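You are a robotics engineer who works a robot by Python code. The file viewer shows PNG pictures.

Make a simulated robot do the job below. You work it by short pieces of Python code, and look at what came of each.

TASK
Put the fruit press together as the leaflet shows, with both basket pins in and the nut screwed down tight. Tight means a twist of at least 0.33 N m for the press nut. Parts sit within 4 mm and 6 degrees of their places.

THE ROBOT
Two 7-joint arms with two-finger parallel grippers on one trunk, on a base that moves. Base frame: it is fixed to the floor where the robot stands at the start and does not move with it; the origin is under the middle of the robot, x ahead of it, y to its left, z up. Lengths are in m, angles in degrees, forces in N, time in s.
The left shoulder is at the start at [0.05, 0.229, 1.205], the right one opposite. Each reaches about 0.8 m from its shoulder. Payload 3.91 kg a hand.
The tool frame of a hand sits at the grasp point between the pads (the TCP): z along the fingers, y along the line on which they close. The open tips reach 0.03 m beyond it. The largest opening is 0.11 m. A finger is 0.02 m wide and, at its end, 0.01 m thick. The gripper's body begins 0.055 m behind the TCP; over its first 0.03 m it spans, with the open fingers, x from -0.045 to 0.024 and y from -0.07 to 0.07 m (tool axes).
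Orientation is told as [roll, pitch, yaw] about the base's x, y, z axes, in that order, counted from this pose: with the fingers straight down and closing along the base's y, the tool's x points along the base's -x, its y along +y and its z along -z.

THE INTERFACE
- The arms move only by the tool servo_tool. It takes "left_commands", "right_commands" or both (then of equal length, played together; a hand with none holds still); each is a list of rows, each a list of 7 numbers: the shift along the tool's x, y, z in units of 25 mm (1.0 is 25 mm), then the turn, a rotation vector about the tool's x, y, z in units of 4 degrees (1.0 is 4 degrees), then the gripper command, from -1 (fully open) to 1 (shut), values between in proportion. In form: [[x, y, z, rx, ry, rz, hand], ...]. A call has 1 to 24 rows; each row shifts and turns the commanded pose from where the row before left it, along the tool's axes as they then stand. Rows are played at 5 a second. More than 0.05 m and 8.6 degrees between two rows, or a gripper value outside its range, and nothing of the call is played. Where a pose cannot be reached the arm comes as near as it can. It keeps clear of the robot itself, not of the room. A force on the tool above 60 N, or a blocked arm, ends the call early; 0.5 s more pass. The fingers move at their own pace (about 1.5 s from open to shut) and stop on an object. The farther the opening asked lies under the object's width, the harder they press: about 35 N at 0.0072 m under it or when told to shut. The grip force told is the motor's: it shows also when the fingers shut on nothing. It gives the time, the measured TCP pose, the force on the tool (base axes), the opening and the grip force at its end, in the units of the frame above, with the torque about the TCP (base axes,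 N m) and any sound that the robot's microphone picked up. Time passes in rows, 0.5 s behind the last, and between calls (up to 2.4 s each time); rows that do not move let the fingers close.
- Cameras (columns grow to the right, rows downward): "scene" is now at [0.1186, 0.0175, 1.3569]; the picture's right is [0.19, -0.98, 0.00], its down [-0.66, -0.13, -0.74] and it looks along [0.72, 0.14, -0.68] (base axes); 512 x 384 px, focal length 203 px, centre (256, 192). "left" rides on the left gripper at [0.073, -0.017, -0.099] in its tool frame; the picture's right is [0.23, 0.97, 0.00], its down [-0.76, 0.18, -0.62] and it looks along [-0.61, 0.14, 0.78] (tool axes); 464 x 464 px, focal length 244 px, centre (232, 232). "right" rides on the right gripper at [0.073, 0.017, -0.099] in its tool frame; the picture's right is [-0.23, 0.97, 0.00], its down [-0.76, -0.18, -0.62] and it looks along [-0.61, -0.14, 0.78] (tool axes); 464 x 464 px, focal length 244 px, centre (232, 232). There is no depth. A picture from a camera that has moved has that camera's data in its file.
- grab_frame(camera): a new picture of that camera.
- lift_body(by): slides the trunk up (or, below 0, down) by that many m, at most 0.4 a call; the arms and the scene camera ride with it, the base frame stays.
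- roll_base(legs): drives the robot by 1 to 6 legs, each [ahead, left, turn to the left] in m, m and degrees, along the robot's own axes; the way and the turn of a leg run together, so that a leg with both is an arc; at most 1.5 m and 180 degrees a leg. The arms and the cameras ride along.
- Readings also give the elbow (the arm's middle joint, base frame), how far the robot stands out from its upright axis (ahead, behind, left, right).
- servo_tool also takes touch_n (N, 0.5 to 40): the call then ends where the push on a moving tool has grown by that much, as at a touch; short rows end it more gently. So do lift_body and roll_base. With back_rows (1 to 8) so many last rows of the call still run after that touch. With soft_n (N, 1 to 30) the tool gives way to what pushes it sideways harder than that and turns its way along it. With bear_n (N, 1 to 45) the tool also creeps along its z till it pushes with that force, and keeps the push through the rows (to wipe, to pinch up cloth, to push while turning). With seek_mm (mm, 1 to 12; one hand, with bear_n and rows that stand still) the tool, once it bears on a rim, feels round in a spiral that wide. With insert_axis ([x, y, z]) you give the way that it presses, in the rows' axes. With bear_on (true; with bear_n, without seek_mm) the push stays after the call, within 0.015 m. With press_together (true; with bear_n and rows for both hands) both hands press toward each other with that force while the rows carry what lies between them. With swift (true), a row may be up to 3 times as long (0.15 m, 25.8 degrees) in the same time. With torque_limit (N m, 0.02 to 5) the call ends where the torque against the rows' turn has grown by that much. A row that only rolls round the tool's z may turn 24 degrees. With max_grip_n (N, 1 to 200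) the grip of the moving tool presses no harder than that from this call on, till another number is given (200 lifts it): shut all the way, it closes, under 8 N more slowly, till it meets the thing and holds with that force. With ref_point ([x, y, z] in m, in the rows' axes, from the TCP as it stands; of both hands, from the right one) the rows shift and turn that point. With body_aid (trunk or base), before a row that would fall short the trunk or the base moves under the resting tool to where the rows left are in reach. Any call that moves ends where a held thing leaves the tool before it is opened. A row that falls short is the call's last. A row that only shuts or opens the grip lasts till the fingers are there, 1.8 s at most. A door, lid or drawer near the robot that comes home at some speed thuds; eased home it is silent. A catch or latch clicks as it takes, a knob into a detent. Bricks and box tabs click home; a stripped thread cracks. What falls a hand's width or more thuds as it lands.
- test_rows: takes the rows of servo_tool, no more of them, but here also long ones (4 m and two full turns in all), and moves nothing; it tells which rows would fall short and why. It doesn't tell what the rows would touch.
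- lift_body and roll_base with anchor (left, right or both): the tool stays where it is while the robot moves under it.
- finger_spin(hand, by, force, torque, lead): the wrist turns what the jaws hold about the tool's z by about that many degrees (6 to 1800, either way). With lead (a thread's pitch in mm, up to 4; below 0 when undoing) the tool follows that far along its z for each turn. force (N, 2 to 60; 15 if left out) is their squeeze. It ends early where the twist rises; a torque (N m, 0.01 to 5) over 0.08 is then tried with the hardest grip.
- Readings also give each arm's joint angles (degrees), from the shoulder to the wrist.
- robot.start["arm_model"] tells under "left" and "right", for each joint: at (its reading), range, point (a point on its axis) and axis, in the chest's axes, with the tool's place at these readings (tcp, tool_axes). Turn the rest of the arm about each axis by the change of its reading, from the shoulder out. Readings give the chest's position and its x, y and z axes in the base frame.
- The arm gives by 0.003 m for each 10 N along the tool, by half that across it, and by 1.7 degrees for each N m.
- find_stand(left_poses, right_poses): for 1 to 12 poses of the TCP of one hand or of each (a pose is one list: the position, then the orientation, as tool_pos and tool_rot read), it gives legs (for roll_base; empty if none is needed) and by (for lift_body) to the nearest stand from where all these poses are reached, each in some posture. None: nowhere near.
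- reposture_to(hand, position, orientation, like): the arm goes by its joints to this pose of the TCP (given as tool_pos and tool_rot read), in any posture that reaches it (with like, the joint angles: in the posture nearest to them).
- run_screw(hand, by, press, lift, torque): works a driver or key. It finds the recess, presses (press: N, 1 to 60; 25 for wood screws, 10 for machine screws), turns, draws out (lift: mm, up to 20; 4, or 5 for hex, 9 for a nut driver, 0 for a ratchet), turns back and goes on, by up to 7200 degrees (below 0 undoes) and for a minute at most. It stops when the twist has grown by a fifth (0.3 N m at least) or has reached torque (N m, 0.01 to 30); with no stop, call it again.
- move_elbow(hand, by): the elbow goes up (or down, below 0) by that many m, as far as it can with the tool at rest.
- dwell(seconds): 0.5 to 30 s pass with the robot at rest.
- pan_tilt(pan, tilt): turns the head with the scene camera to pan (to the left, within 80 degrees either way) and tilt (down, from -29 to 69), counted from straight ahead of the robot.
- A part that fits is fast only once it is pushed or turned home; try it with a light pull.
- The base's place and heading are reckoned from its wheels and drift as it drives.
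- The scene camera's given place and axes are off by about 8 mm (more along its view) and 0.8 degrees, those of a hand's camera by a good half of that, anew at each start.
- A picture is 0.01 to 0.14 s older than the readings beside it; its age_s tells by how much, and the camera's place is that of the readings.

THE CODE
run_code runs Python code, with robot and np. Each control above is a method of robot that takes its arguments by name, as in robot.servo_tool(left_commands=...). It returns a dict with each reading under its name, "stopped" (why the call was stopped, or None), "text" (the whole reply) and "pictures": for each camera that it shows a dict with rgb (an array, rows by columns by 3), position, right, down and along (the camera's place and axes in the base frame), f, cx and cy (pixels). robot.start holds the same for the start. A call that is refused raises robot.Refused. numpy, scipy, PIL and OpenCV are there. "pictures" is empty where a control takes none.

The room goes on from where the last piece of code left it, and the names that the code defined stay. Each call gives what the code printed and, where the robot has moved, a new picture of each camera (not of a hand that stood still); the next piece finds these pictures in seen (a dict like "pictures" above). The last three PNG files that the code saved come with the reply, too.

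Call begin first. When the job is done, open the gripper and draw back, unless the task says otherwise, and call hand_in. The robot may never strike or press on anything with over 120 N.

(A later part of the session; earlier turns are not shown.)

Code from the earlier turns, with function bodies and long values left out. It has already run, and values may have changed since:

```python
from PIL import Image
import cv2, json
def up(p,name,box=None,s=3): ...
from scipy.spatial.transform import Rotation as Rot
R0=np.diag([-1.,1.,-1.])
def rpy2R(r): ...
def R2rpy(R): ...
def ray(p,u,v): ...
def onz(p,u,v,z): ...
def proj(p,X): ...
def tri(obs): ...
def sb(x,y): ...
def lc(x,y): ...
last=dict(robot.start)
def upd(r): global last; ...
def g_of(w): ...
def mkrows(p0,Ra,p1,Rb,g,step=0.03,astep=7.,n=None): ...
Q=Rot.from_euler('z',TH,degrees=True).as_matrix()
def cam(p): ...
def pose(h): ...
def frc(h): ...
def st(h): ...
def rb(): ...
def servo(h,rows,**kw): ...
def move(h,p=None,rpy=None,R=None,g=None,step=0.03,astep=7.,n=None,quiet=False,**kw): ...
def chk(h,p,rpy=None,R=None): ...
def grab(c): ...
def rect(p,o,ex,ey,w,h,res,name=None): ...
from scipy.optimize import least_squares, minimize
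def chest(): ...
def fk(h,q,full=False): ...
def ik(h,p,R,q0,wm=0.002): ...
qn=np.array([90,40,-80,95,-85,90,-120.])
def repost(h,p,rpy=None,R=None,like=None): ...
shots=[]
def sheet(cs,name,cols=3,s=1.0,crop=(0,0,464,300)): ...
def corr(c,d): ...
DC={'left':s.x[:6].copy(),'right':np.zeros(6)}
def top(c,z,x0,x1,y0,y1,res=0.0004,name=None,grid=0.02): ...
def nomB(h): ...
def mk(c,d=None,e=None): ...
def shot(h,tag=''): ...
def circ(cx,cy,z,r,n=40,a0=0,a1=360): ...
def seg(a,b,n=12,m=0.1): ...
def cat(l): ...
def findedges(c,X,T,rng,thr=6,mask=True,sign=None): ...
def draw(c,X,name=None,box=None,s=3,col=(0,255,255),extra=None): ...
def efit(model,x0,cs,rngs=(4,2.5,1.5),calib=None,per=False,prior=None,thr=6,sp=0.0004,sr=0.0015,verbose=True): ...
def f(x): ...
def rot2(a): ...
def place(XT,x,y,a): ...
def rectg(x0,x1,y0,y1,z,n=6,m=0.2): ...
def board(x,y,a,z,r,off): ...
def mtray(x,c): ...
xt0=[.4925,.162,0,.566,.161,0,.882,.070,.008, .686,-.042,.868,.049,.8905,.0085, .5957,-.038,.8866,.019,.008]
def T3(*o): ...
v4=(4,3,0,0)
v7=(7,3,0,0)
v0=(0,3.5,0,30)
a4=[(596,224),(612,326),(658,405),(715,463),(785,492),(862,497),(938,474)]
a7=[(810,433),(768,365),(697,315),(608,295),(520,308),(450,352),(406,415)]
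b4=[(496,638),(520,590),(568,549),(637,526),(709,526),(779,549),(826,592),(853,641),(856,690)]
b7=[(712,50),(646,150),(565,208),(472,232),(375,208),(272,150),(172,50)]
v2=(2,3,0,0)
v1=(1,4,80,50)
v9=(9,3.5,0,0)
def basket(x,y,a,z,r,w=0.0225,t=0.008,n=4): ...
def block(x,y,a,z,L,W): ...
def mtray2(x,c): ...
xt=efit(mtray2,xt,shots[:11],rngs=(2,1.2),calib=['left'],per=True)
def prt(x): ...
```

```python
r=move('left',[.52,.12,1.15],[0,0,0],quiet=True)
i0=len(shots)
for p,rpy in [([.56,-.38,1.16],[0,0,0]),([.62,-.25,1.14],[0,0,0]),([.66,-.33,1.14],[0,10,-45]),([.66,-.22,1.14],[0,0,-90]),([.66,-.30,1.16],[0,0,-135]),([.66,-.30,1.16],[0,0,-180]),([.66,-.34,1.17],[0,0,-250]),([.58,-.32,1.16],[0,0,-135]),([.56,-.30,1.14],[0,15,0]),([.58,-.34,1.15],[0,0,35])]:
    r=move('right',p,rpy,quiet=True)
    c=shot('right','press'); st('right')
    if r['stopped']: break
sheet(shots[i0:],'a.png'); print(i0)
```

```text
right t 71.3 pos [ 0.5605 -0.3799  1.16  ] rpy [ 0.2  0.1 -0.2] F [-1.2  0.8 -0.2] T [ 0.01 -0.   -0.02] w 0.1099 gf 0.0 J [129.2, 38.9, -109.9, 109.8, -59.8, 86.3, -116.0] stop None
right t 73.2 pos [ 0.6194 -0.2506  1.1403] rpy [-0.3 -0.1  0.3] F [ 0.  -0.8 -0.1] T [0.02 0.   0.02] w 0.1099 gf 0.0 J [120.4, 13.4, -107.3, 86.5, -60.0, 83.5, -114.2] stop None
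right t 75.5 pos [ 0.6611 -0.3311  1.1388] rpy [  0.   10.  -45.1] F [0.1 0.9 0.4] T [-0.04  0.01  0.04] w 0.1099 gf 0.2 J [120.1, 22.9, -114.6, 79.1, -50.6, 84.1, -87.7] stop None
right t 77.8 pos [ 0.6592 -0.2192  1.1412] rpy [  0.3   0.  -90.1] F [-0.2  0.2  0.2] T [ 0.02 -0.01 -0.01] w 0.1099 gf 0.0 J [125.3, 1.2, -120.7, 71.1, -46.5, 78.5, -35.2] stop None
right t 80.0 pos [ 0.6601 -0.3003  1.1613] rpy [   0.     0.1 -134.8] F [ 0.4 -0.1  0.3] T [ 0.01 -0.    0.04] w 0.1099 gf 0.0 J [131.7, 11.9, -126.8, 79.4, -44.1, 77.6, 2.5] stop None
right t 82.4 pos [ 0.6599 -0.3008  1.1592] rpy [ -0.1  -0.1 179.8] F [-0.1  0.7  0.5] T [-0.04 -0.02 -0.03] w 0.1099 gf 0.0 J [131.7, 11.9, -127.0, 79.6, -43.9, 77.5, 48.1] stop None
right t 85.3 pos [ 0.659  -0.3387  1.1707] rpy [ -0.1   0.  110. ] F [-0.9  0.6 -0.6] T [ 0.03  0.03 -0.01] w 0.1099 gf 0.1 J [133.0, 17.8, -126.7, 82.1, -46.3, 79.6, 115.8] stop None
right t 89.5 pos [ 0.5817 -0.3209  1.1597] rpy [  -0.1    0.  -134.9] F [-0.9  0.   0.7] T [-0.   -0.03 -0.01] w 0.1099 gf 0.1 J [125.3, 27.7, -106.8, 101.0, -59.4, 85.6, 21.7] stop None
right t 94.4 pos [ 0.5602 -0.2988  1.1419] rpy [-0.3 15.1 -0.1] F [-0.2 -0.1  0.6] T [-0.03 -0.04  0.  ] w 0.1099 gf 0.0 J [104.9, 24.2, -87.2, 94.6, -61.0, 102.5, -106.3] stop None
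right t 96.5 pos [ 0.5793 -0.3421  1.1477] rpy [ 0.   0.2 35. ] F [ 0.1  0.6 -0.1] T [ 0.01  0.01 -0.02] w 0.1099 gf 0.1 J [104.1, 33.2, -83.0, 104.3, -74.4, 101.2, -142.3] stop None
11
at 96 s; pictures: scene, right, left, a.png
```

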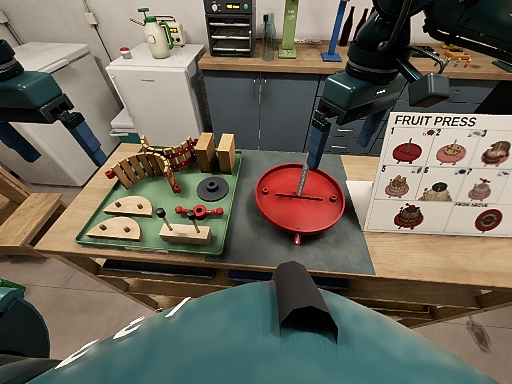

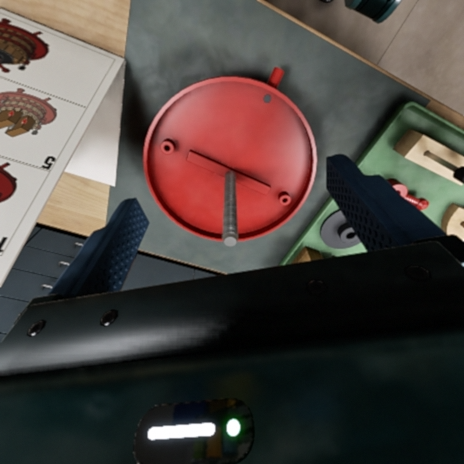

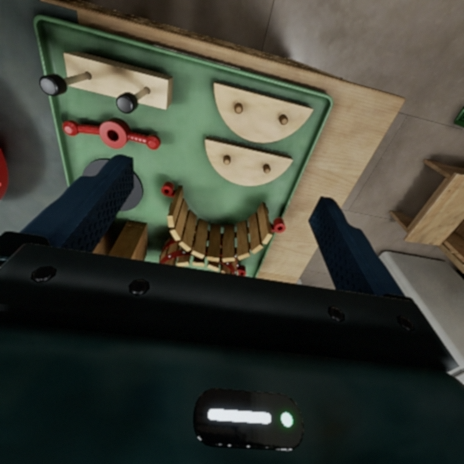

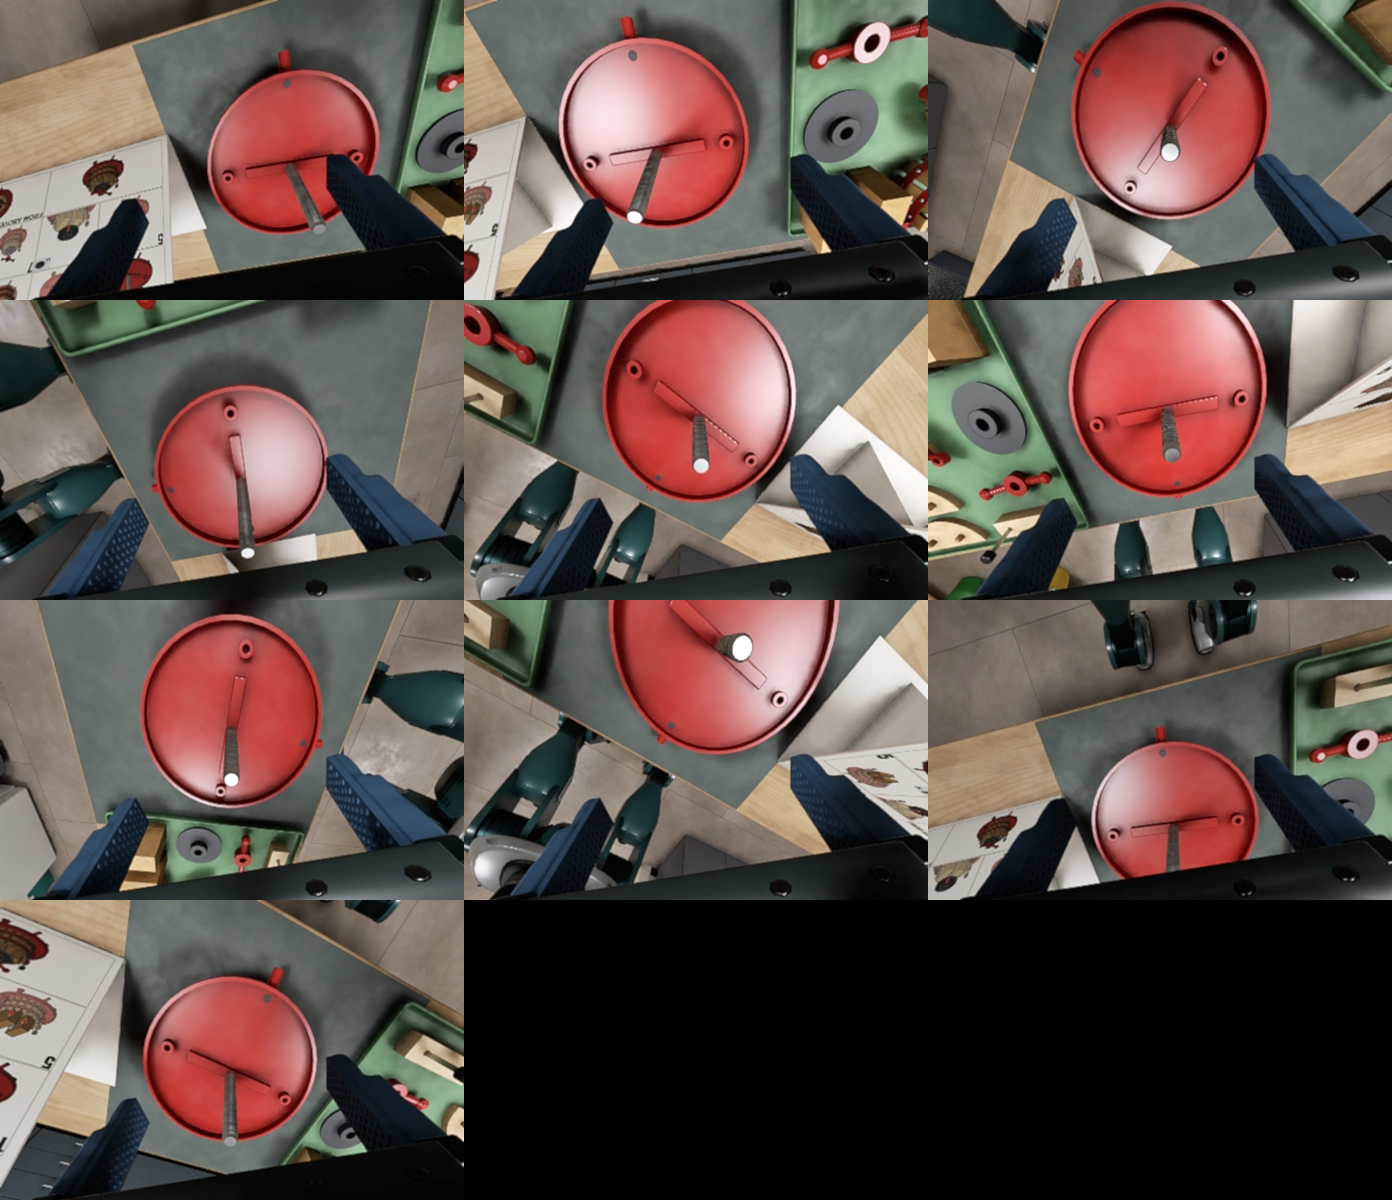

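```python
obsR={'sp':{11:(319,229),12:(171,217),13:(242,152),14:(247,253),15:(237,165),16:(243,155),17:(231,179),18:(278,47),20:(230,241)},
'sR':{11:(228,177),12:(127,163),13:(202,187),15:(287,160),16:(313,99),17:(246,49),18:(315,100),19:(186,234),20:(168,147)},
'sL':{11:(357,158),12:(262,143),13:(291,57),14:(230,112),15:(171,70),16:(169,125),17:(221,191),19:(310,220),20:(285,200)},
'drain':{11:(287,84),12:(169,56),13:(169,73),14:(171,190),15:(194,178),16:(249,184),17:(302,143),18:(207,126),19:(235,153),20:(267,98)}}
nm=list(obsR)
X0=np.array([tri([(mk(shots[i]),*uv) for i,uv in obsR[n].items()])[0] for n in nm])
def f(x):
    out=[x[:3]/0.005,x[3:6]/0.01]
    for k,n in enumerate(nm):
        for i,uv in obsR[n].items(): out.append(proj(mk(shots[i],x[:6]),x[6+3*k:9+3*k])+0.5-uv)
    for i,uv,X in[(12,(383,131),[.6935,-.0507,.8923]),(16,(54,124),[.6935,-.0507,.8923]),(17,(198,248),[.6935,-.0507,.8923]),(12,(408,42),[.596,-.0373,.8902]),(16,(87,187),[.596,-.0373,.8902])]: out.append(proj(mk(shots[i],x[:6]),np.array(X))+0.5-uv)
    return np.concatenate(out)
s=least_squares(f,np.r_[np.zeros(6),X0.ravel()],loss='soft_l1',x_scale=0.001); print(np.std(s.fun),s.x[:3]*1000,np.degrees(s.x[3:6]))
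for k,n in enumerate(nm): print(n,s.x[6+3*k:9+3*k])
DC['right']=s.x[:6].copy()
r=move('right',[.50,-.50,1.20],[0,0,0],quiet=True); r=move('right',[.44,-.62,1.20],[0,0,0])
i1=len(shots)
for p,rpy in [([.56,-.15,1.16],[0,0,0]),([.60,-.28,1.14],[0,0,0]),([.66,-.24,1.14],[0,0,90]),([.64,-.30,1.15],[0,0,170]),([.62,-.26,1.14],[0,0,45])]:
    r=move('left',p,rpy,quiet=True)
    c=shot('left','press'); st('left')
    if r['stopped']: break
sheet(shots[i1:],'a.png'); print(i1)
top(shots[12],0.915,0.5,0.82,-0.48,-0.16,res=0.0003,name='b.png');
```

```text
0.735366852366643 [-4.1311 -0.0931 -3.8098] [0.5395 0.3398 0.0867]
sp [ 0.6554 -0.311   1.0697]
sR [ 0.6489 -0.4043  0.9192]
sL [ 0.6613 -0.218   0.9219]
drain [ 0.5482 -0.3046  0.9105]
right t 100.1 pos [ 0.4482 -0.604   1.1998] rpy [0.2 0.  0. ] F [ 0.1  0.7 -0.3] T [-0.01 -0.01 -0.01] w 0.1099 gf 0.0 J [169.2, 83.2, -133.4, 122.0, -63.2, 115.3, -139.1] stop None
['right hand out of reach, approached as far as the arm can: row 5 (row 5: joint 1, 6 at its end (1 is at the shoulder); short by 0.021 m and 0.0 degrees)', "right joints allow a turn about the tool's z of: [310.0, -30.0]", 'stops so far: 1']
left t 103.1 pos [ 0.5584 -0.1488  1.16  ] rpy [0.  0.2 0. ] F [ 0.7 -0.3  0. ] T [ 0.03  0.01 -0.03] w 0.11 gf 0.0 J [117.6, 30.6, -95.0, 106.2, -64.5, 92.3, -104.2] stop None
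left t 105.0 pos [ 0.6027 -0.2803  1.1418] rpy [-0.  -0.1 -0. ] F [ 0.2 -0.3  0. ] T [-0.01 -0.03  0.03] w 0.11 gf 0.0 J [113.3, 5.3, -96.8, 81.4, -66.7, 89.3, -104.8] stop None
left t 108.4 pos [ 0.6604 -0.2411  1.1407] rpy [ 0.1 -0.2 90.2] F [ 0.1 -1.2  0.1] T [ 0.   -0.02  0.  ] w 0.11 gf 0.1 J [117.9, 6.2, -109.1, 72.0, -58.9, 85.2, -29.3] stop None
left t 111.8 pos [ 0.6396 -0.3     1.1491] rpy [  0.    0.3 169.9] F [0.3 0.1 0.4] T [ 0.   -0.02  0.01] w 0.11 gf 0.0 J [125.2, -5.0, -117.5, 66.7, -45.6, 80.6, 49.6] stop None
left t 116.3 pos [ 0.6192 -0.2592  1.1396] rpy [ 0.  -0.3 45.2] F [ 0.3 -0.2 -0.8] T [-0.01  0.01 -0.01] w 0.11 gf 0.0 J [115.5, 7.5, -101.2, 80.6, -63.9, 87.4, -64.2] stop None
21
at 116 s; pictures: scene, right, left, a.png, b.png
```

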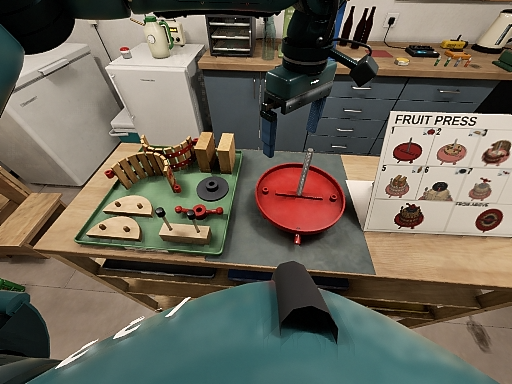

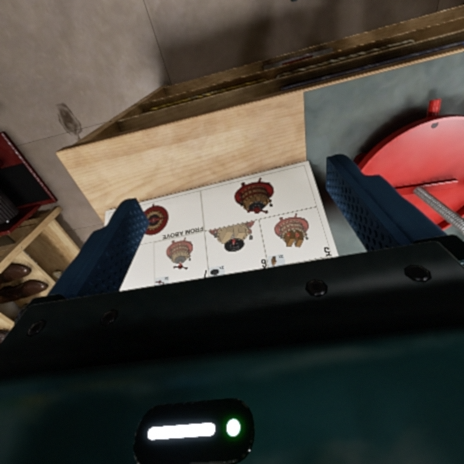

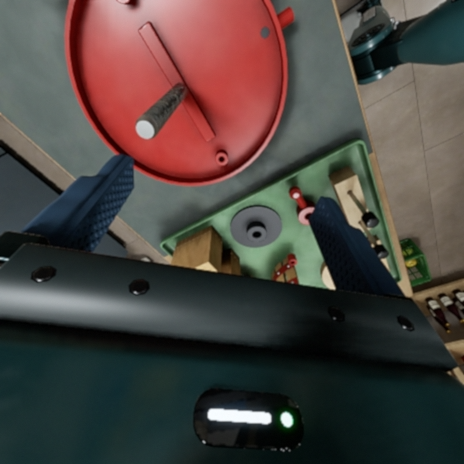

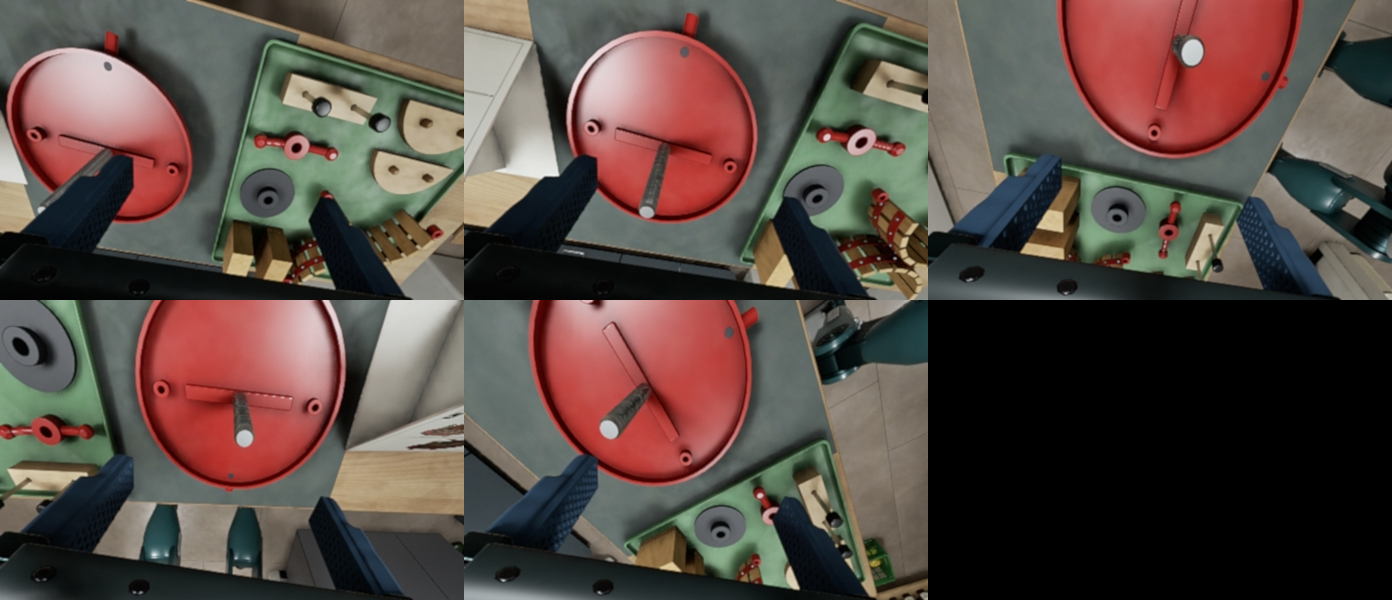

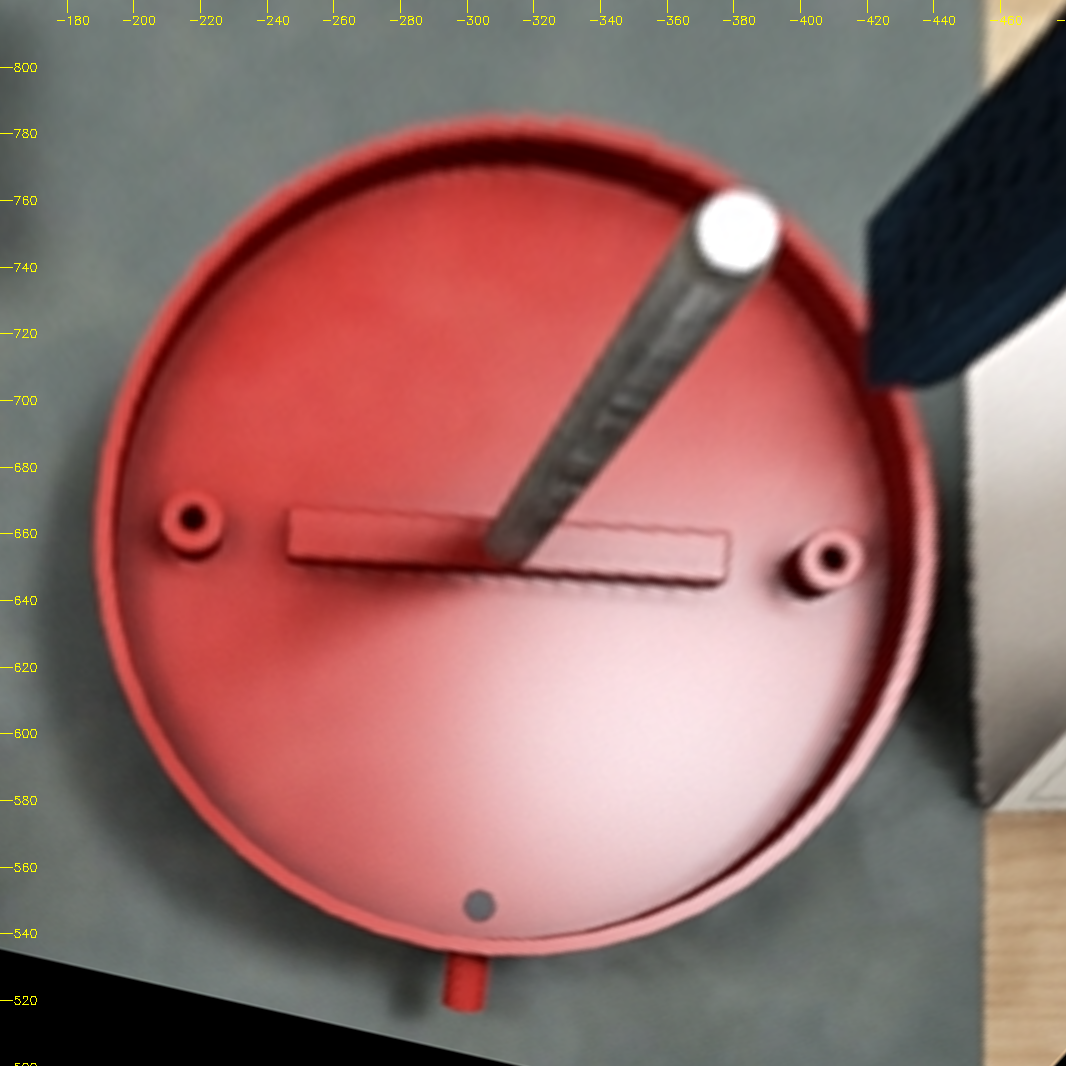

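```python
def mpress(x,c):
    # x: cx,cy,a, zrim,ro,ri, ds,zs,rh,rs, zsp,rsp, zrib,Lr,Wr, xd,zd,rd
    l=[circ(0,0,x[3],x[4],60),circ(0,0,x[3],x[5],60)]
    for sg in(1,-1): l+= [circ(0,sg*x[6],x[7],x[8],10),circ(0,sg*x[6],x[7],x[9],12)]
    l+=[circ(0,0,x[10],x[11],16),rectg(-x[14]/2,x[14]/2,-x[13]/2,x[13]/2,x[12],8,0.08),circ(x[15],0,x[16],x[17],10)]
    return place(cat(l),x[0],x[1],x[2]*1000)
xp=np.array([.6552,-.311,-.0038,.927,.121,.116,.0935,.9205,.0042,.009,1.0697,.0065,.917,.130,.016,-.107,.9105,.0047])
ps=[c for c in shots if c['tag']=='press']
xp=efit(mpress,xp,ps,rngs=(2.5,2),calib=['right'])
def mall(x,c):
    if c['tag']=='tray': return mtray2(x[:45],c)
    return cat([mpress(x[45:],c),mtray(x[:45],c),block(*x[39:45])])
xa=efit(mall,np.r_[xt,xp],shots,rngs=(2,1.2),calib=['left','right'],per=True)
xt,xp=xa[:45],xa[45:]
prt(xt); print(dict(zip('cx,cy,a,zrim,ro,ri,ds,zs,rh,rs,zsp,rsp,zrib,Lr,Wr,xd,zd,rd'.split(','),np.round(xp,4))))
for h in DC: print(DC[h][:3]*1000,np.degrees(DC[h][3:]))
for c in ps: print(c['h'],np.round(c['e'][:3]*1000,2),np.round(np.degrees(c['e'][3:]),2),np.round((c['fk'][0]-c['tp'])*1000,2))
Image.fromarray(np.vstack([draw(shots[i],mpress(xp,None)[0],s=3,box=(0,0,400,230)) for i in(13,25)])).save('a.png')
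```

```text
rng 2.5 n 2752 med 0.44 inl 0.83
rng 2 n 2730 med 0.415 inl 0.87
rng 2 n 6728 med 0.169 inl 0.97
rng 1.2 n 6725 med 0.161 inl 0.99
board1 [ 0.4911  0.1627 -0.0003] board2 [ 0.5649  0.1623 -0.0004] z,r,off [0.8827 0.0704 0.0092]
plate [ 0.6934 -0.0513  0.8731  0.0497  0.8912  0.0082] nut [ 0.5957 -0.0377  0.8891  0.0188  0.0078]
bA [ 0.6647  0.1386 -0.0002] bB [0.8349 0.1196 0.1827] [0.9594 0.0761 0.0209 0.0083]
blk [ 0.8084 -0.0819 -0.0004] [ 0.8091 -0.0121 -0.0002] [0.9647 0.0909 0.0361] holder [ 0.5238 -0.0222 -0.0004  0.9002  0.0345  0.1202]
{'cx': np.float64(0.6552), 'cy': np.float64(-0.3107), 'a': np.float64(-0.0034), 'zrim': np.float64(0.9212), 'ro': np.float64(0.1221), 'ri': np.float64(0.1173), 'ds': np.float64(0.094), 'zs': np.float64(0.9192), 'rh': np.float64(0.0036), 'rs': np.float64(0.0084), 'zsp': np.float64(1.0672), 'rsp': np.float64(0.0061), 'zrib': np.float64(0.9132), 'Lr': np.float64(0.1298), 'Wr': np.float64(0.0131), 'xd': np.float64(-0.1078), 'zd': np.float64(0.9058), 'rd': np.float64(0.0044)}
[-0.2076  2.905  -1.8384] [-0.2681 -0.4829  0.2962]
[-3.9986 -0.6607 -0.7142] [ 0.6103  0.4663 -0.0512]
right [ 0.18 -0.26  0.16] [-0.12 -0.02  0.01] [-0.43 -0.5   0.34]
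right [-0.33  0.57  0.15] [0.14 0.03 0.  ] [-1.07 -0.35 -0.21]
right [-0.03  0.    0.66] [ 0.04 -0.03 -0.01] [-0.53 -1.19  0.24]
right [-0.37  0.08 -0.46] [ 0.03  0.03 -0.  ] [-0.4   0.19 -1.  ]
right [ 0.31  0.06 -0.81] [ 0.02 -0.02  0.06] [ 0.94 -0.38 -0.46]
right [-0.35  0.51  0.18] [ 0.02  0.03 -0.07] [0.52 0.29 0.65]
right [0.44 0.08 0.22] [ 0.03 -0.05 -0.01] [1.32 0.48 1.1 ]
right [0.12 0.01 0.39] [-0.02  0.03 -0.03] [ 0.11 -0.9   0.66]
right [-0.21  0.43 -0.62] [0.01 0.06 0.02] [ 0.45  0.05 -0.58]
right [0.22 0.57 0.18] [0.08 0.01 0.03] [-0.58  1.21 -0.01]
left [ 0.42 -0.36  0.4 ] [-0.04 -0.08 -0.01] [0.52 0.11 0.93]
left [-0.22 -0.3  -0.75] [-0.02  0.   -0.03] [-1.9  -0.49 -1.39]
left [ 0.32 -0.64 -0.27] [-0.06 -0.13  0.01] [-0.12 -0.34 -0.96]
left [0.14 0.05 0.22] [ 0.03 -0.02 -0.05] [ 1.32  0.4  -0.17]
left [-0.34 -0.79  0.31] [-0.07  0.08 -0.01] [-1.31 -0.78 -1.35]
at 116 s; pictures: a.png
```

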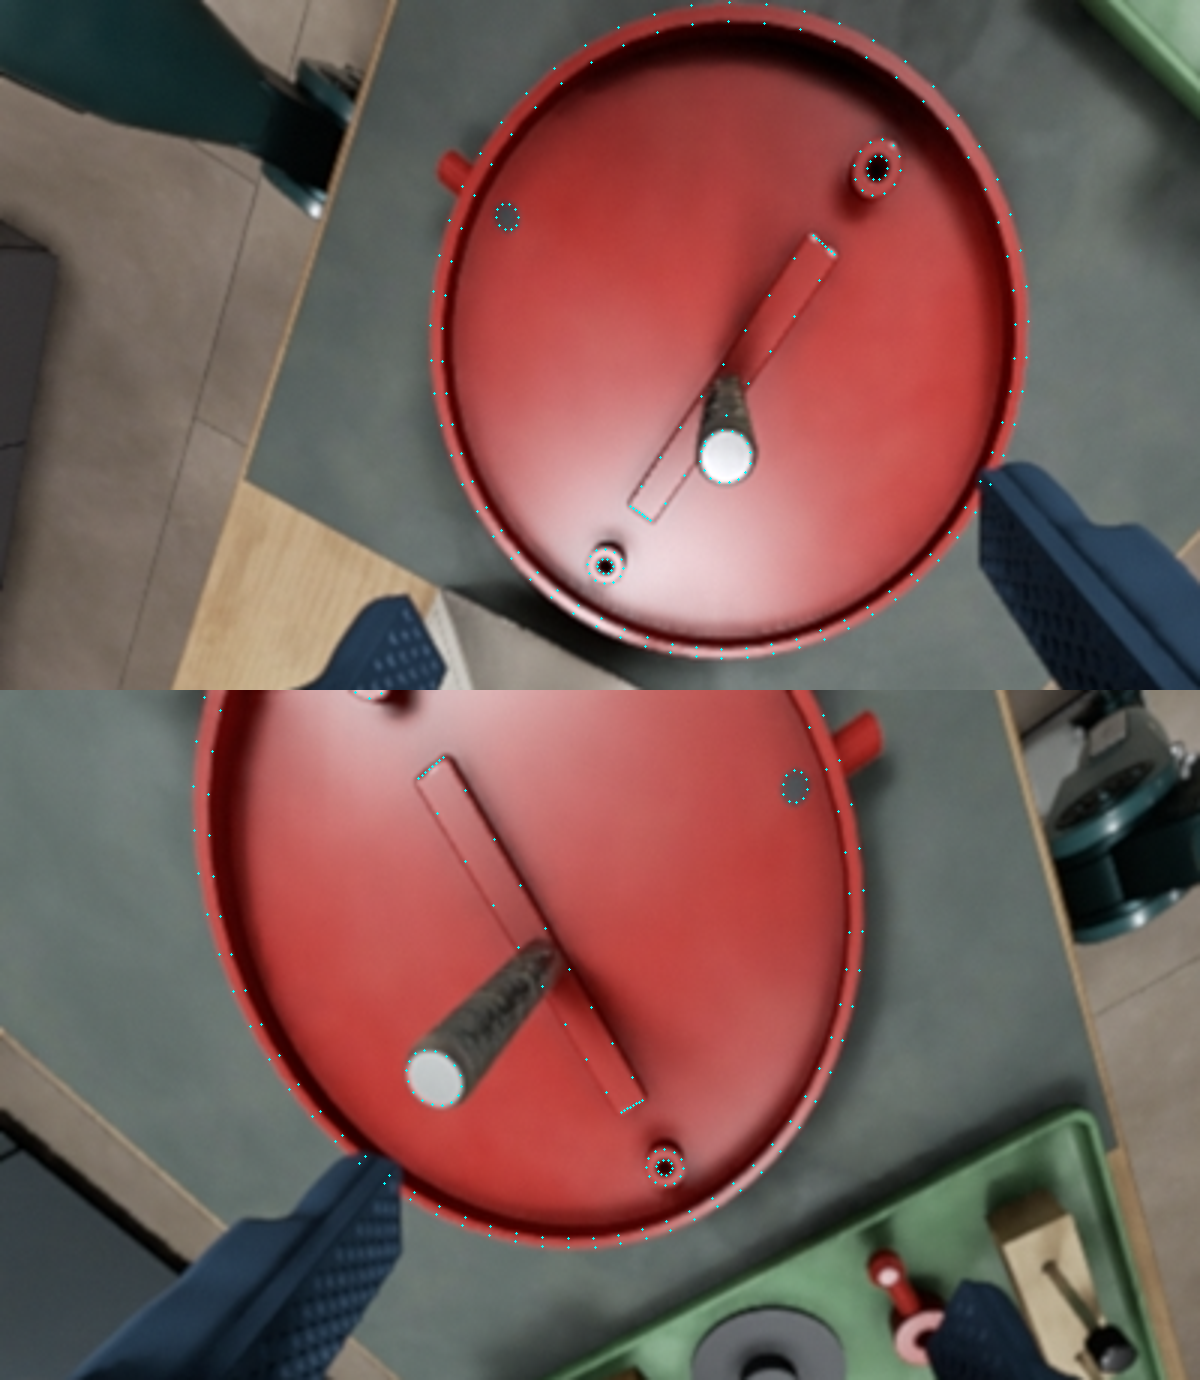

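```python
def Rt(yaw,tilt=0,roll=0):  # yaw about z, then lean: tilt>0 leans the wrist towards the camera (+x tool) side
    return Rot.from_euler('z',yaw,degrees=True).as_matrix()@R0@Rot.from_euler('y',-tilt,degrees=True).as_matrix()@Rot.from_euler('x',roll,degrees=True).as_matrix()
print(Rt(0,25)[:,2])
def tcp_from_tip(tip,R): return np.array(tip)-0.03*R[:,2]
tests={'b1pick':([.522,.163,.888],Rt(180,25)),'bBack':([.686,-.313,.928],Rt(176.5,25)),'bBackUp':([.686,-.313,1.10],Rt(176.5,25)),'bFront':([.624,-.309,.928],Rt(-3.5,25)),
'A':([.7405,.139,.945],Rt(90)),'B':([.759,.116,.945],Rt(90)),'Aput':([.76,-.316,.986],Rt(86)),'AputUp':([.76,-.316,1.10],Rt(86)),'Bput':([.55,-.305,.986],Rt(86)),'pinR':([.65,-.405,1.10],Rt(0)),'blk':([.81,-.08,.945],Rt(90)),'nut':([.655,-.311,1.06],Rt(0)),'nut2':([.655,-.311,1.06],Rt(180)),'pin':([.524,.013,.96],Rt(0))}
sv=(last['chest position'],last['chest axes'])
for hd in(-15,-25):
    last['chest position']=list(Q@np.array([.168,-.23,1.205])); last['chest axes']=(Q@rot2(hd)).T.tolist()
    print('heading',hd)
    for n,(tip,R) in tests.items():
        yaw=R2rpy(R)[2]%360; yaw=yaw-360 if yaw>300 else yaw
        q0=qn.copy();q0[6]=-110+yaw
        q,e,ea=ik('left',tcp_from_tip(tip,R),R,q0); print('  ',n,np.round(q),round(e,4),round(ea,1))
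last['chest position'],last['chest axes']=sv
```

```text
[ 0.4226  0.     -0.9063]
heading -15
   b1pick [-12. 100. -19. 105. -76.  80.  24.] 0.0 0.0
   bBack [  86.    3. -102.   38.  -65.   97.   46.] 0.0 0.0
   bBackUp [ 105.    2. -108.   37.  -49.  110.   48.] 0.0 0.1
   bFront [  95.   18. -110.  109. -116.   78.  -72.] 0.0 0.0
   A [ 83.  73. -88.  80. -91.  85. -68.] 0.0 0.0
   B [ 85.  68. -91.  76. -91.  85. -67.] 0.0 0.0
   Aput [ 94.   9. -99.  52. -81.  86. -37.] 0.0 0.0
   AputUp [ 107.    6. -103.   45.  -71.   94.  -41.] 0.0 0.0
   Bput [ 102.   20. -103.  107.  -82.   79.    6.] 0.0 0.0
   pinR [ 110.   -1. -100.   60.  -67.   91. -106.] 0.0 0.0
   blk [ 90.  40. -97.  64. -87.  83. -51.] 0.0 0.0
   nut [ 108.   18. -102.   83.  -72.   86. -102.] 0.0 0.0
   nut2 [ 109.   18. -103.   83.  -71.   85.   78.] 0.0 0.0
   pin [ -10.  109.   -4.  139.  -88.   67. -116.] 0.0 0.0
heading -25
   b1pick [ 11. 113. -58. 109. -66.  64.  17.] 0.0 0.0
   bBack [  88.   23. -103.   60.  -63.   91.   55.] 0.0 0.0
   bBackUp [ 110.   22. -110.   59.  -47.  103.   57.] 0.0 0.0
   bFront [  95.   31. -111.  118. -119.   81.  -66.] 0.0 0.0
   A [ -9.  99.  -8.  87. -80.  73. -69.] 0.0 0.0
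   B [ 65.  86. -70.  85. -91.  85. -66.] 0.0 0.0
   Aput [  96.   27. -101.   69.  -82.   84.  -28.] 0.0 0.0
   AputUp [ 110.   24. -105.   64.  -71.   92.  -31.] 0.0 0.0
   Bput [ 102.   33. -103.  117.  -84.   80.   13.] 0.0 0.0
   pinR [ 112.   15. -103.   75.  -67.   89.  -98.] 0.0 0.0
   blk [ 88.  58. -94.  77. -90.  84. -47.] 0.0 0.0
   nut [ 110.   33. -103.   95.  -74.   87.  -96.] 0.0 0.0
   nut2 [ 110.   33. -104.   95.  -73.   86.   84.] 0.0 0.0
   pin [  37.  115.  -54.  144.  -89.   66. -119.] 0.0009 1.0
at 116 s; pictures: none, as the robot has not moved
```

```python
r=move('left',[.58,-.10,1.16],[0,0,20],quiet=True)
r=upd(robot.roll_base(legs=[[0,0,-13]])); print(r['stopped']); upd(robot.dwell(seconds=1.5)); rb()
r=upd(robot.pan_tilt(pan=15,tilt=50))
i2=len(shots)
for p,rpy in [([.60,-.24,1.14],[0,0,0]),([.64,-.20,1.14],[0,0,120]),([.62,0.0,1.10],[0,0,90]),([.60,.12,1.10],[0,0,0])]:
    r=move('left',p,rpy,quiet=True)
    c=shot('left','all'); st('left')
    if r['stopped']: break
def mfix(c): return cat([mpress(xp,c),mtray2(xt,c)])
Image.fromarray(np.vstack([np.hstack([draw(shots[i],mfix(None)[0],s=1.6) for i in ii]) for ii in((i2,i2+1),(i2+2,i2+3))])).save('a.png')
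```

```text
None
robot [ 0.1657 -0.2305  0.    ] -13.6 chest [ 0.1671 -0.2296  1.2037] [-0.425, 0.078] [0.459, 0.295, 0.465, 0.6]
left t 123.2 pos [ 0.5991 -0.2408  1.1413] rpy [0.  0.1 0.2] F [ 0.6  0.3 -0.1] T [ 0.05 -0.02  0.  ] w 0.11 gf 0.1 J [115.6, 29.9, -98.7, 101.7, -67.4, 90.0, -96.2] stop None
left t 127.6 pos [ 0.6432 -0.1962  1.1371] rpy [ -0.1   0.2 120. ] F [ 0.4 -0.6  0.1] T [ 0.02  0.   -0.03] w 0.11 gf 0.1 J [126.3, 32.8, -115.8, 98.2, -61.0, 82.3, 9.9] stop None
left t 130.0 pos [ 0.6203 -0.0024  1.0954] rpy [ 0.2  0.  89.7] F [-0.4  0.5 -0.4] T [-0.01 -0.01 -0.01] w 0.11 gf 0.0 J [128.6, 69.6, -119.8, 114.9, -75.5, 91.0, -34.8] stop None
left t 133.5 pos [0.5974 0.1191 1.103 ] rpy [-0.1  0.  -0. ] F [ 0.1 -0.2  0.3] T [ 0.02  0.   -0.01] w 0.11 gf 0.0 J [131.1, 90.6, -113.3, 113.6, -83.0, 106.3, -142.4] stop None
at 133 s; pictures: scene, right, left, a.png
```

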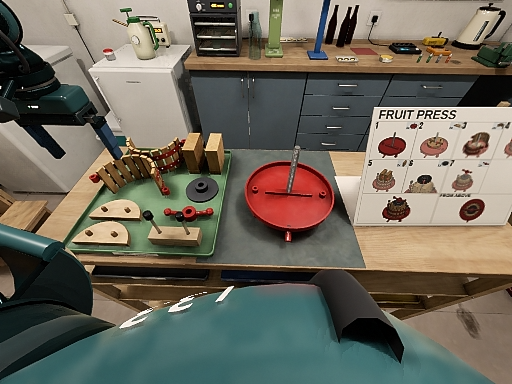

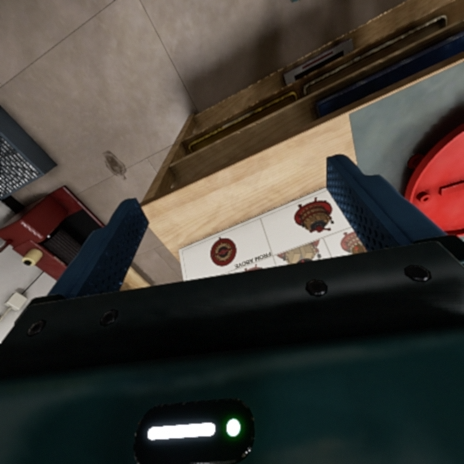

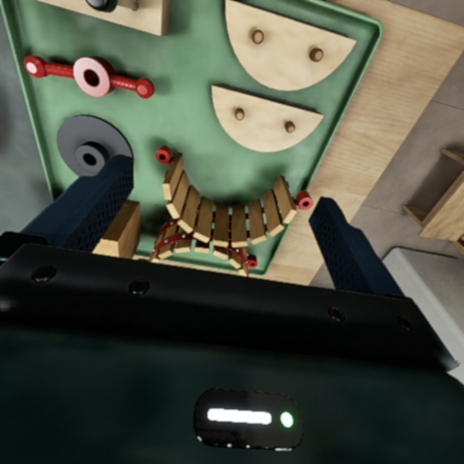

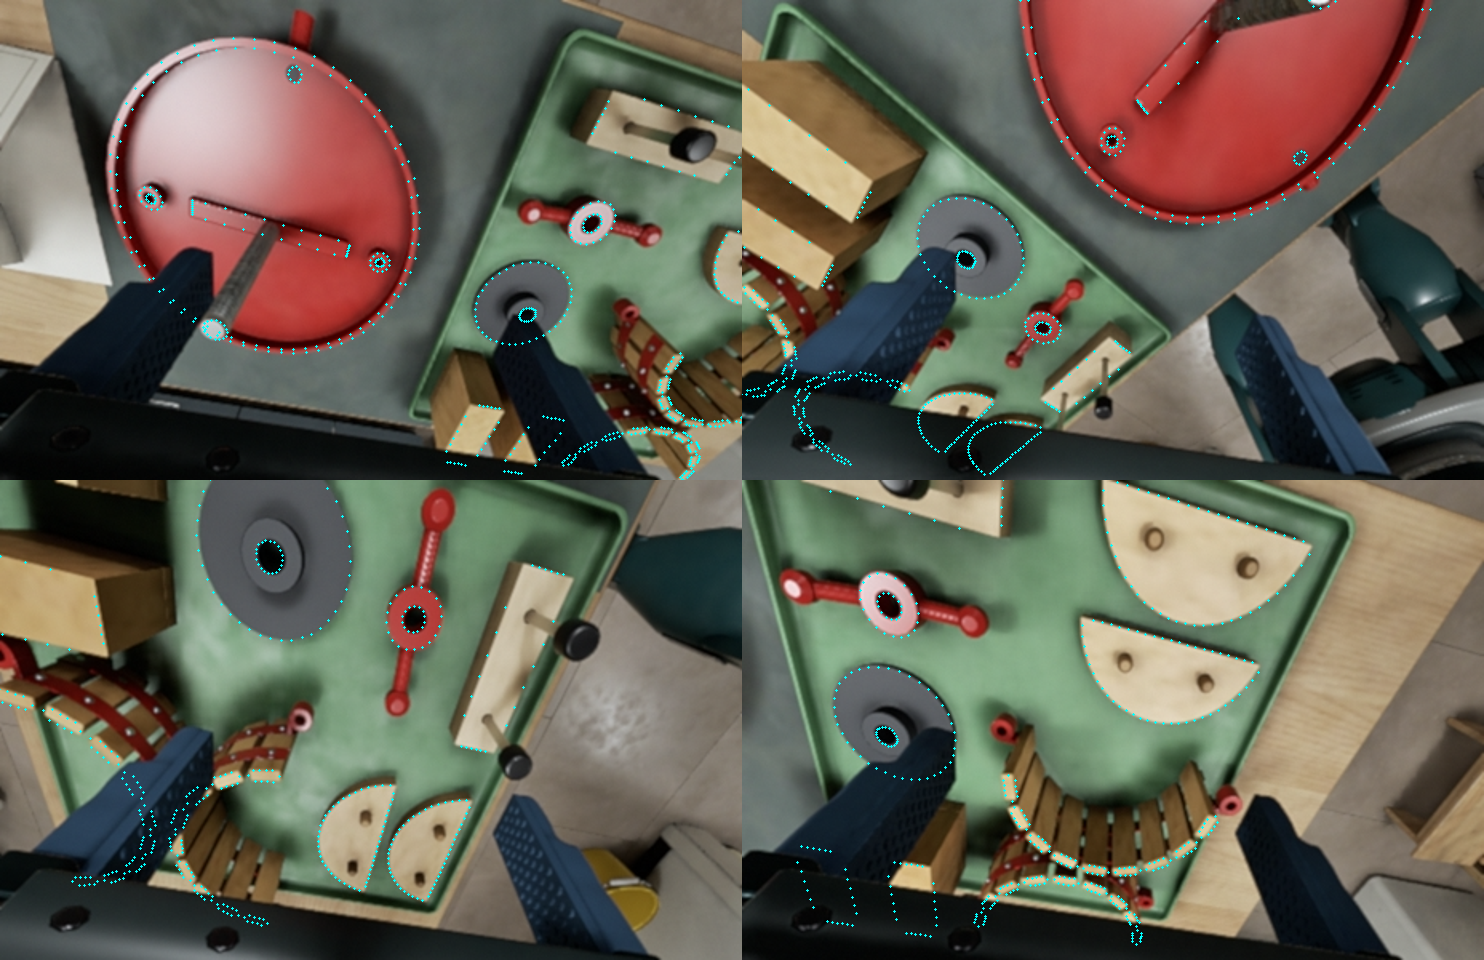

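```python
def mreg(x,c):
    X,T=MF; R=rot2(x[2]*1000); c0=np.array([.65,-.1,0]); return (X-c0)@R.T+c0+[x[0],x[1],x[3]],T@R.T
MF=mfix(None)
xr=efit(mreg,[0,0,0,0],shots[i2:],rngs=(3,2,1.2),per=True); print(xr*1000)
for c in shots[i2:]: print(np.round(c['e'][:3]*1000,2),np.round(np.degrees(c['e'][3:]),2),np.round((c['fk'][0]-c['tp'])*1000,2))
def tr2(x,y): 
    v=rot2(xr[2]*1000)@np.array([x-.65,y+.1,0]); return v[0]+.65+xr[0],v[1]-.1+xr[1]
xt_old,xp_old=xt.copy(),xp.copy()
for i in(0,3,9,15,20,23,30,33,39): xt[i:i+2]=tr2(*xt[i:i+2])
for i in(2,5,22,25,32,35,41): xt[i]+=xr[2]
xp[:2]=tr2(*xp[:2]); xp[2]+=xr[2]
prt(xt); print(xp[:3])
# pegs & floor from the first survey
def mpeg(x,c):
    l=[]
    for b in(xt_old[0:3],xt_old[3:6]):
        for sg in(1,-1): l.append(place(circ(x[0],sg*x[1],x[2],x[3],10),b[0],b[1],b[2]*1000))
    return cat(l)
xg=efit(mpeg,[.031,.032,.895,.004],shots[:11],rngs=(1.5,1)); print(xg)
Image.fromarray(np.vstack([draw(shots[2],mpeg(xg,None)[0],s=8,box=(310,0,464,70)),draw(shots[8],mpeg(xg,None)[0],s=8,box=(10,35,164,120))])).save('a.png')
print('blockbottom',T3((v4,(210,337)),(v2,(449,580))),T3((v4,(462,391)),(v2,(643,616)),(v9,(231,421))))
up(shots[i2+2],'b.png',(0,0,160,140),7)
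```

```text
rng 3 n 1297 med 0.161 inl 0.95
rng 2 n 1282 med 0.158 inl 0.98
rng 1.2 n 1270 med 0.156 inl 1.0
[-0.083  -0.7898 -0.0864 -0.227 ]
[-0.11  0.58 -0.77] [-0.02  0.03  0.08] [-0.92  1.12 -2.55]
[-0.85 -0.4   0.1 ] [-0.01  0.11 -0.  ] [-1.56 -0.71  0.55]
[ 0.68 -0.44  0.4 ] [-0.03 -0.09  0.02] [ 0.47 -1.18  1.03]
[0.28 0.26 0.28] [-0.   -0.04  0.12] [-0.74  0.01  0.64]
board1 [ 0.4914  0.1622 -0.0004] board2 [ 0.5652  0.1616 -0.0005] z,r,off [0.8827 0.0704 0.0092]
plate [ 0.6934 -0.0522  0.8731  0.0497  0.8912  0.0082] nut [ 0.5957 -0.0384  0.8891  0.0188  0.0078]
bA [ 0.6649  0.1378 -0.0003] bB [0.8352 0.1185 0.1826] [0.9594 0.0761 0.0209 0.0083]
blk [ 0.8084 -0.083  -0.0005] [ 0.8091 -0.0132 -0.0003] [0.9647 0.0909 0.0361] holder [ 0.5238 -0.0228 -0.0005  0.9002  0.0345  0.1202]
[ 0.6548 -0.3115 -0.0035]
rng 1.5 n 235 med 0.413 inl 0.84
rng 1 n 204 med 0.337 inl 0.99
[0.0315 0.0319 0.8973 0.004 ]
blockbottom (array([ 0.764 , -0.0972,  0.8687]), [[0.0, -0.0], [-0.0, 0.0]]) (array([0.7647, 0.0052, 0.8657]), [[-0.4, 0.6], [0.2, -0.2], [0.5, 0.2]])
at 133 s; pictures: a.png, b.png
```

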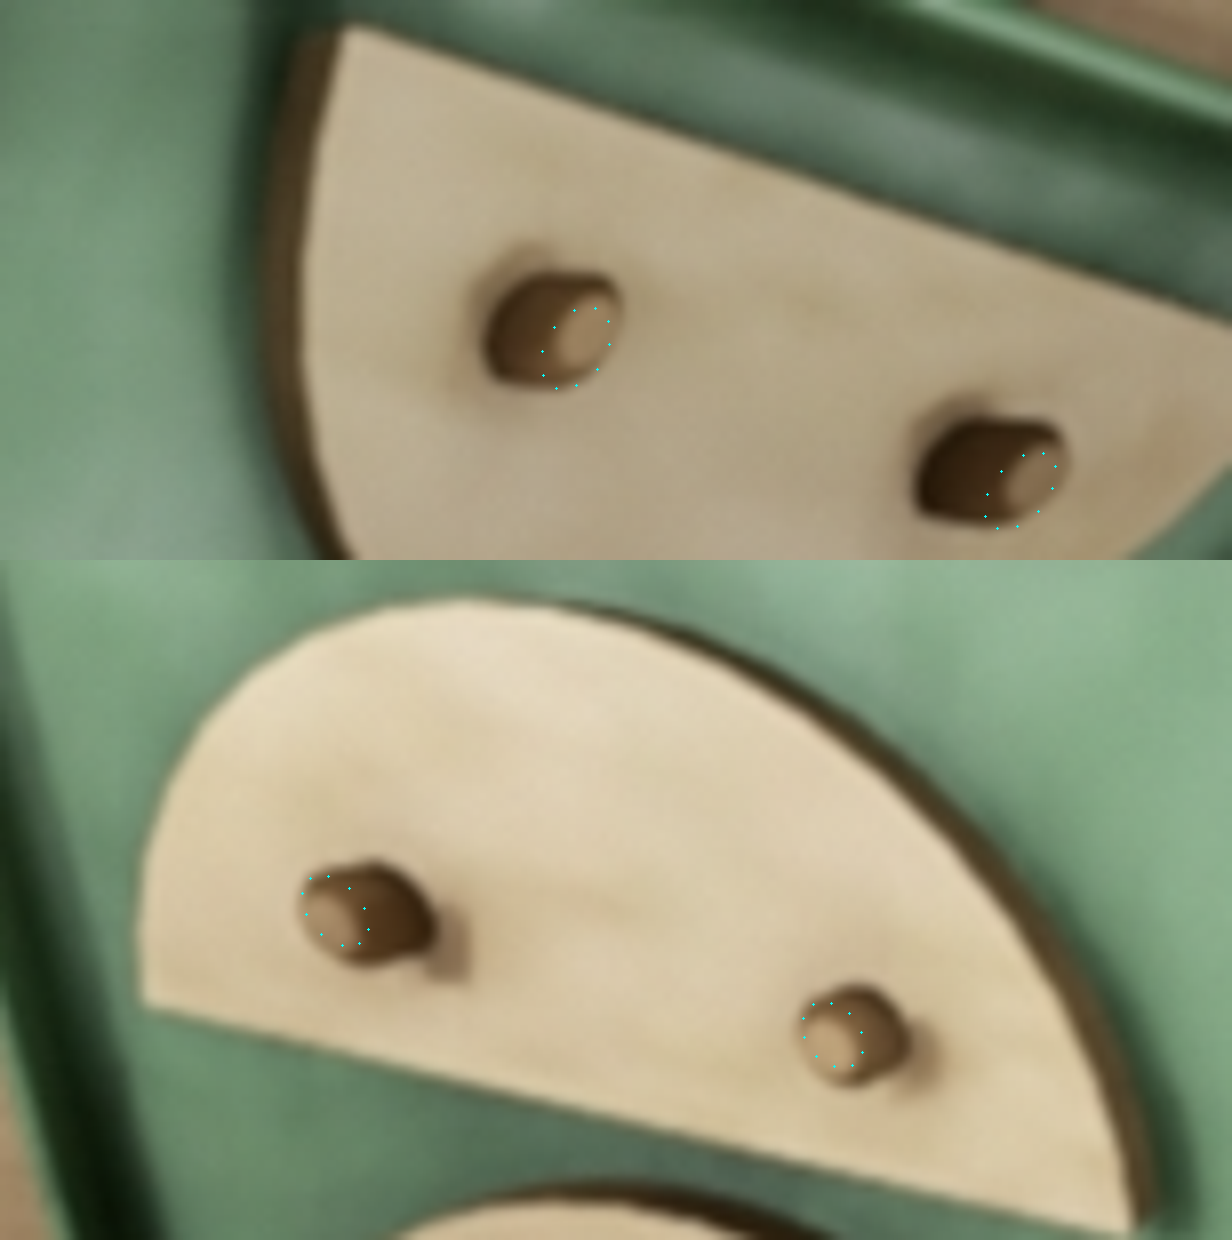

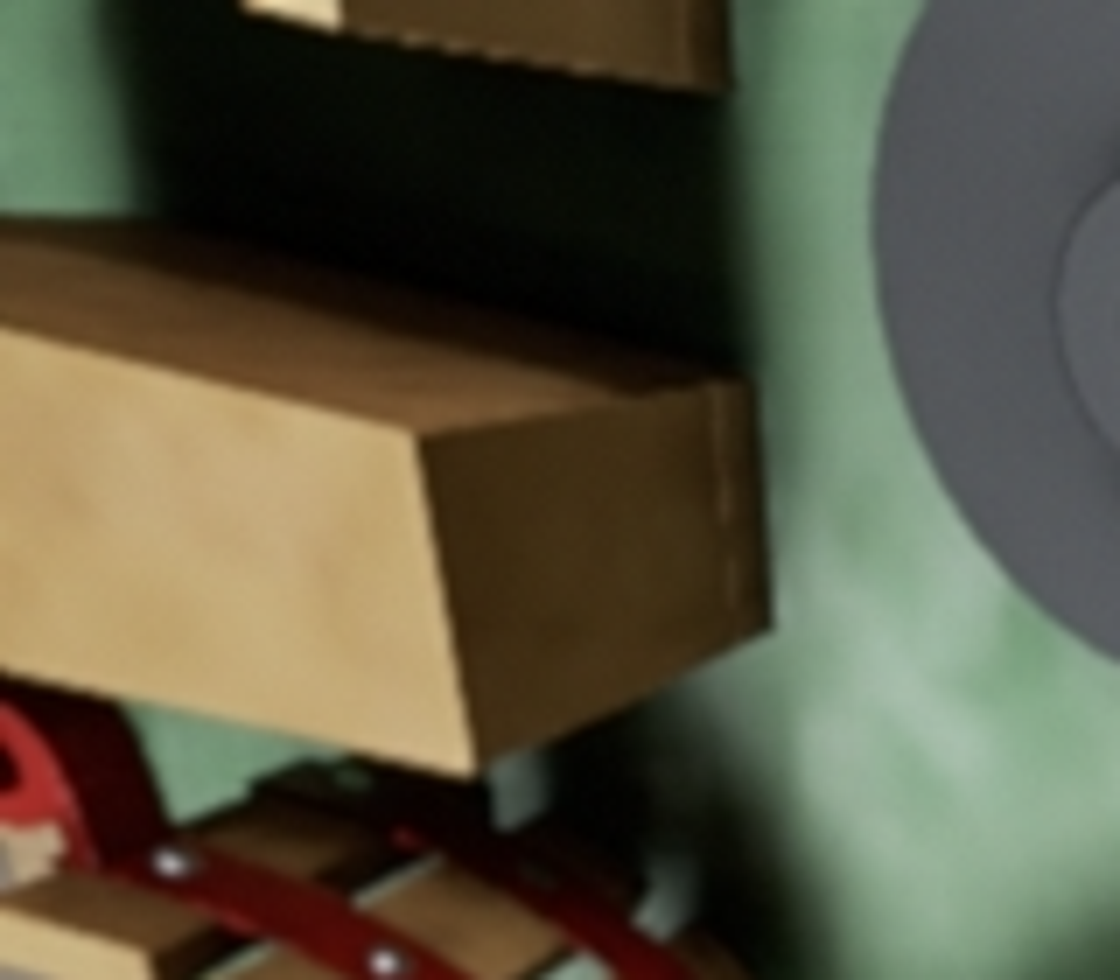

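```python
r=move('left',[.56,-.20,1.20],[0,0,90],g=g_of(0.02),quiet=True)
upd(robot.pan_tilt(pan=15,tilt=15)); upd(robot.dwell(seconds=0.5))
def toolview(name,plane):
    c=grab('scene'); p,R=pose('left')
    if plane=='x': o=p+R@np.array([0.12,0,-0.24]); ex=-R[:,0]
    else: o=p+R@np.array([0,0.12,-0.24]); ex=-R[:,1]
    im=rect(c,o,ex,R[:,2],0.24,0.29,0.0004).copy()
    for k in range(0,25,2): cv2.line(im,(k*25,0),(k*25,im.shape[0]),(255,255,0) if k==12 else (90,90,0),1); cv2.putText(im,str(120-k*10),(k*25+2,12),0,0.4,(255,0,0),1)
    for k in range(0,29,2): cv2.line(im,(0,k*25),(600,k*25),(255,255,0) if k==24 else (90,90,0),1); cv2.putText(im,str(k*10-240),(2,k*25+12),0,0.4,(255,0,0),1)
    im=(255*(im/255.)**0.6).astype(np.uint8)
    print(R.T@(c['position']-p))
    return im,c
a,c1=toolview('a','x')
r=move('left',None,[0,0,180],quiet=True); upd(robot.dwell(seconds=0.5))
b,c2=toolview('b','y')
Image.fromarray(np.hstack([a,b])).save('a.png'); up(c1,'b.png',(150,60,360,330),3.5)
```

```text
[ 0.0373  0.2602 -0.203 ]
[-0.2607  0.0335 -0.2047]
at 142 s; pictures: scene, left, a.png, b.png
```

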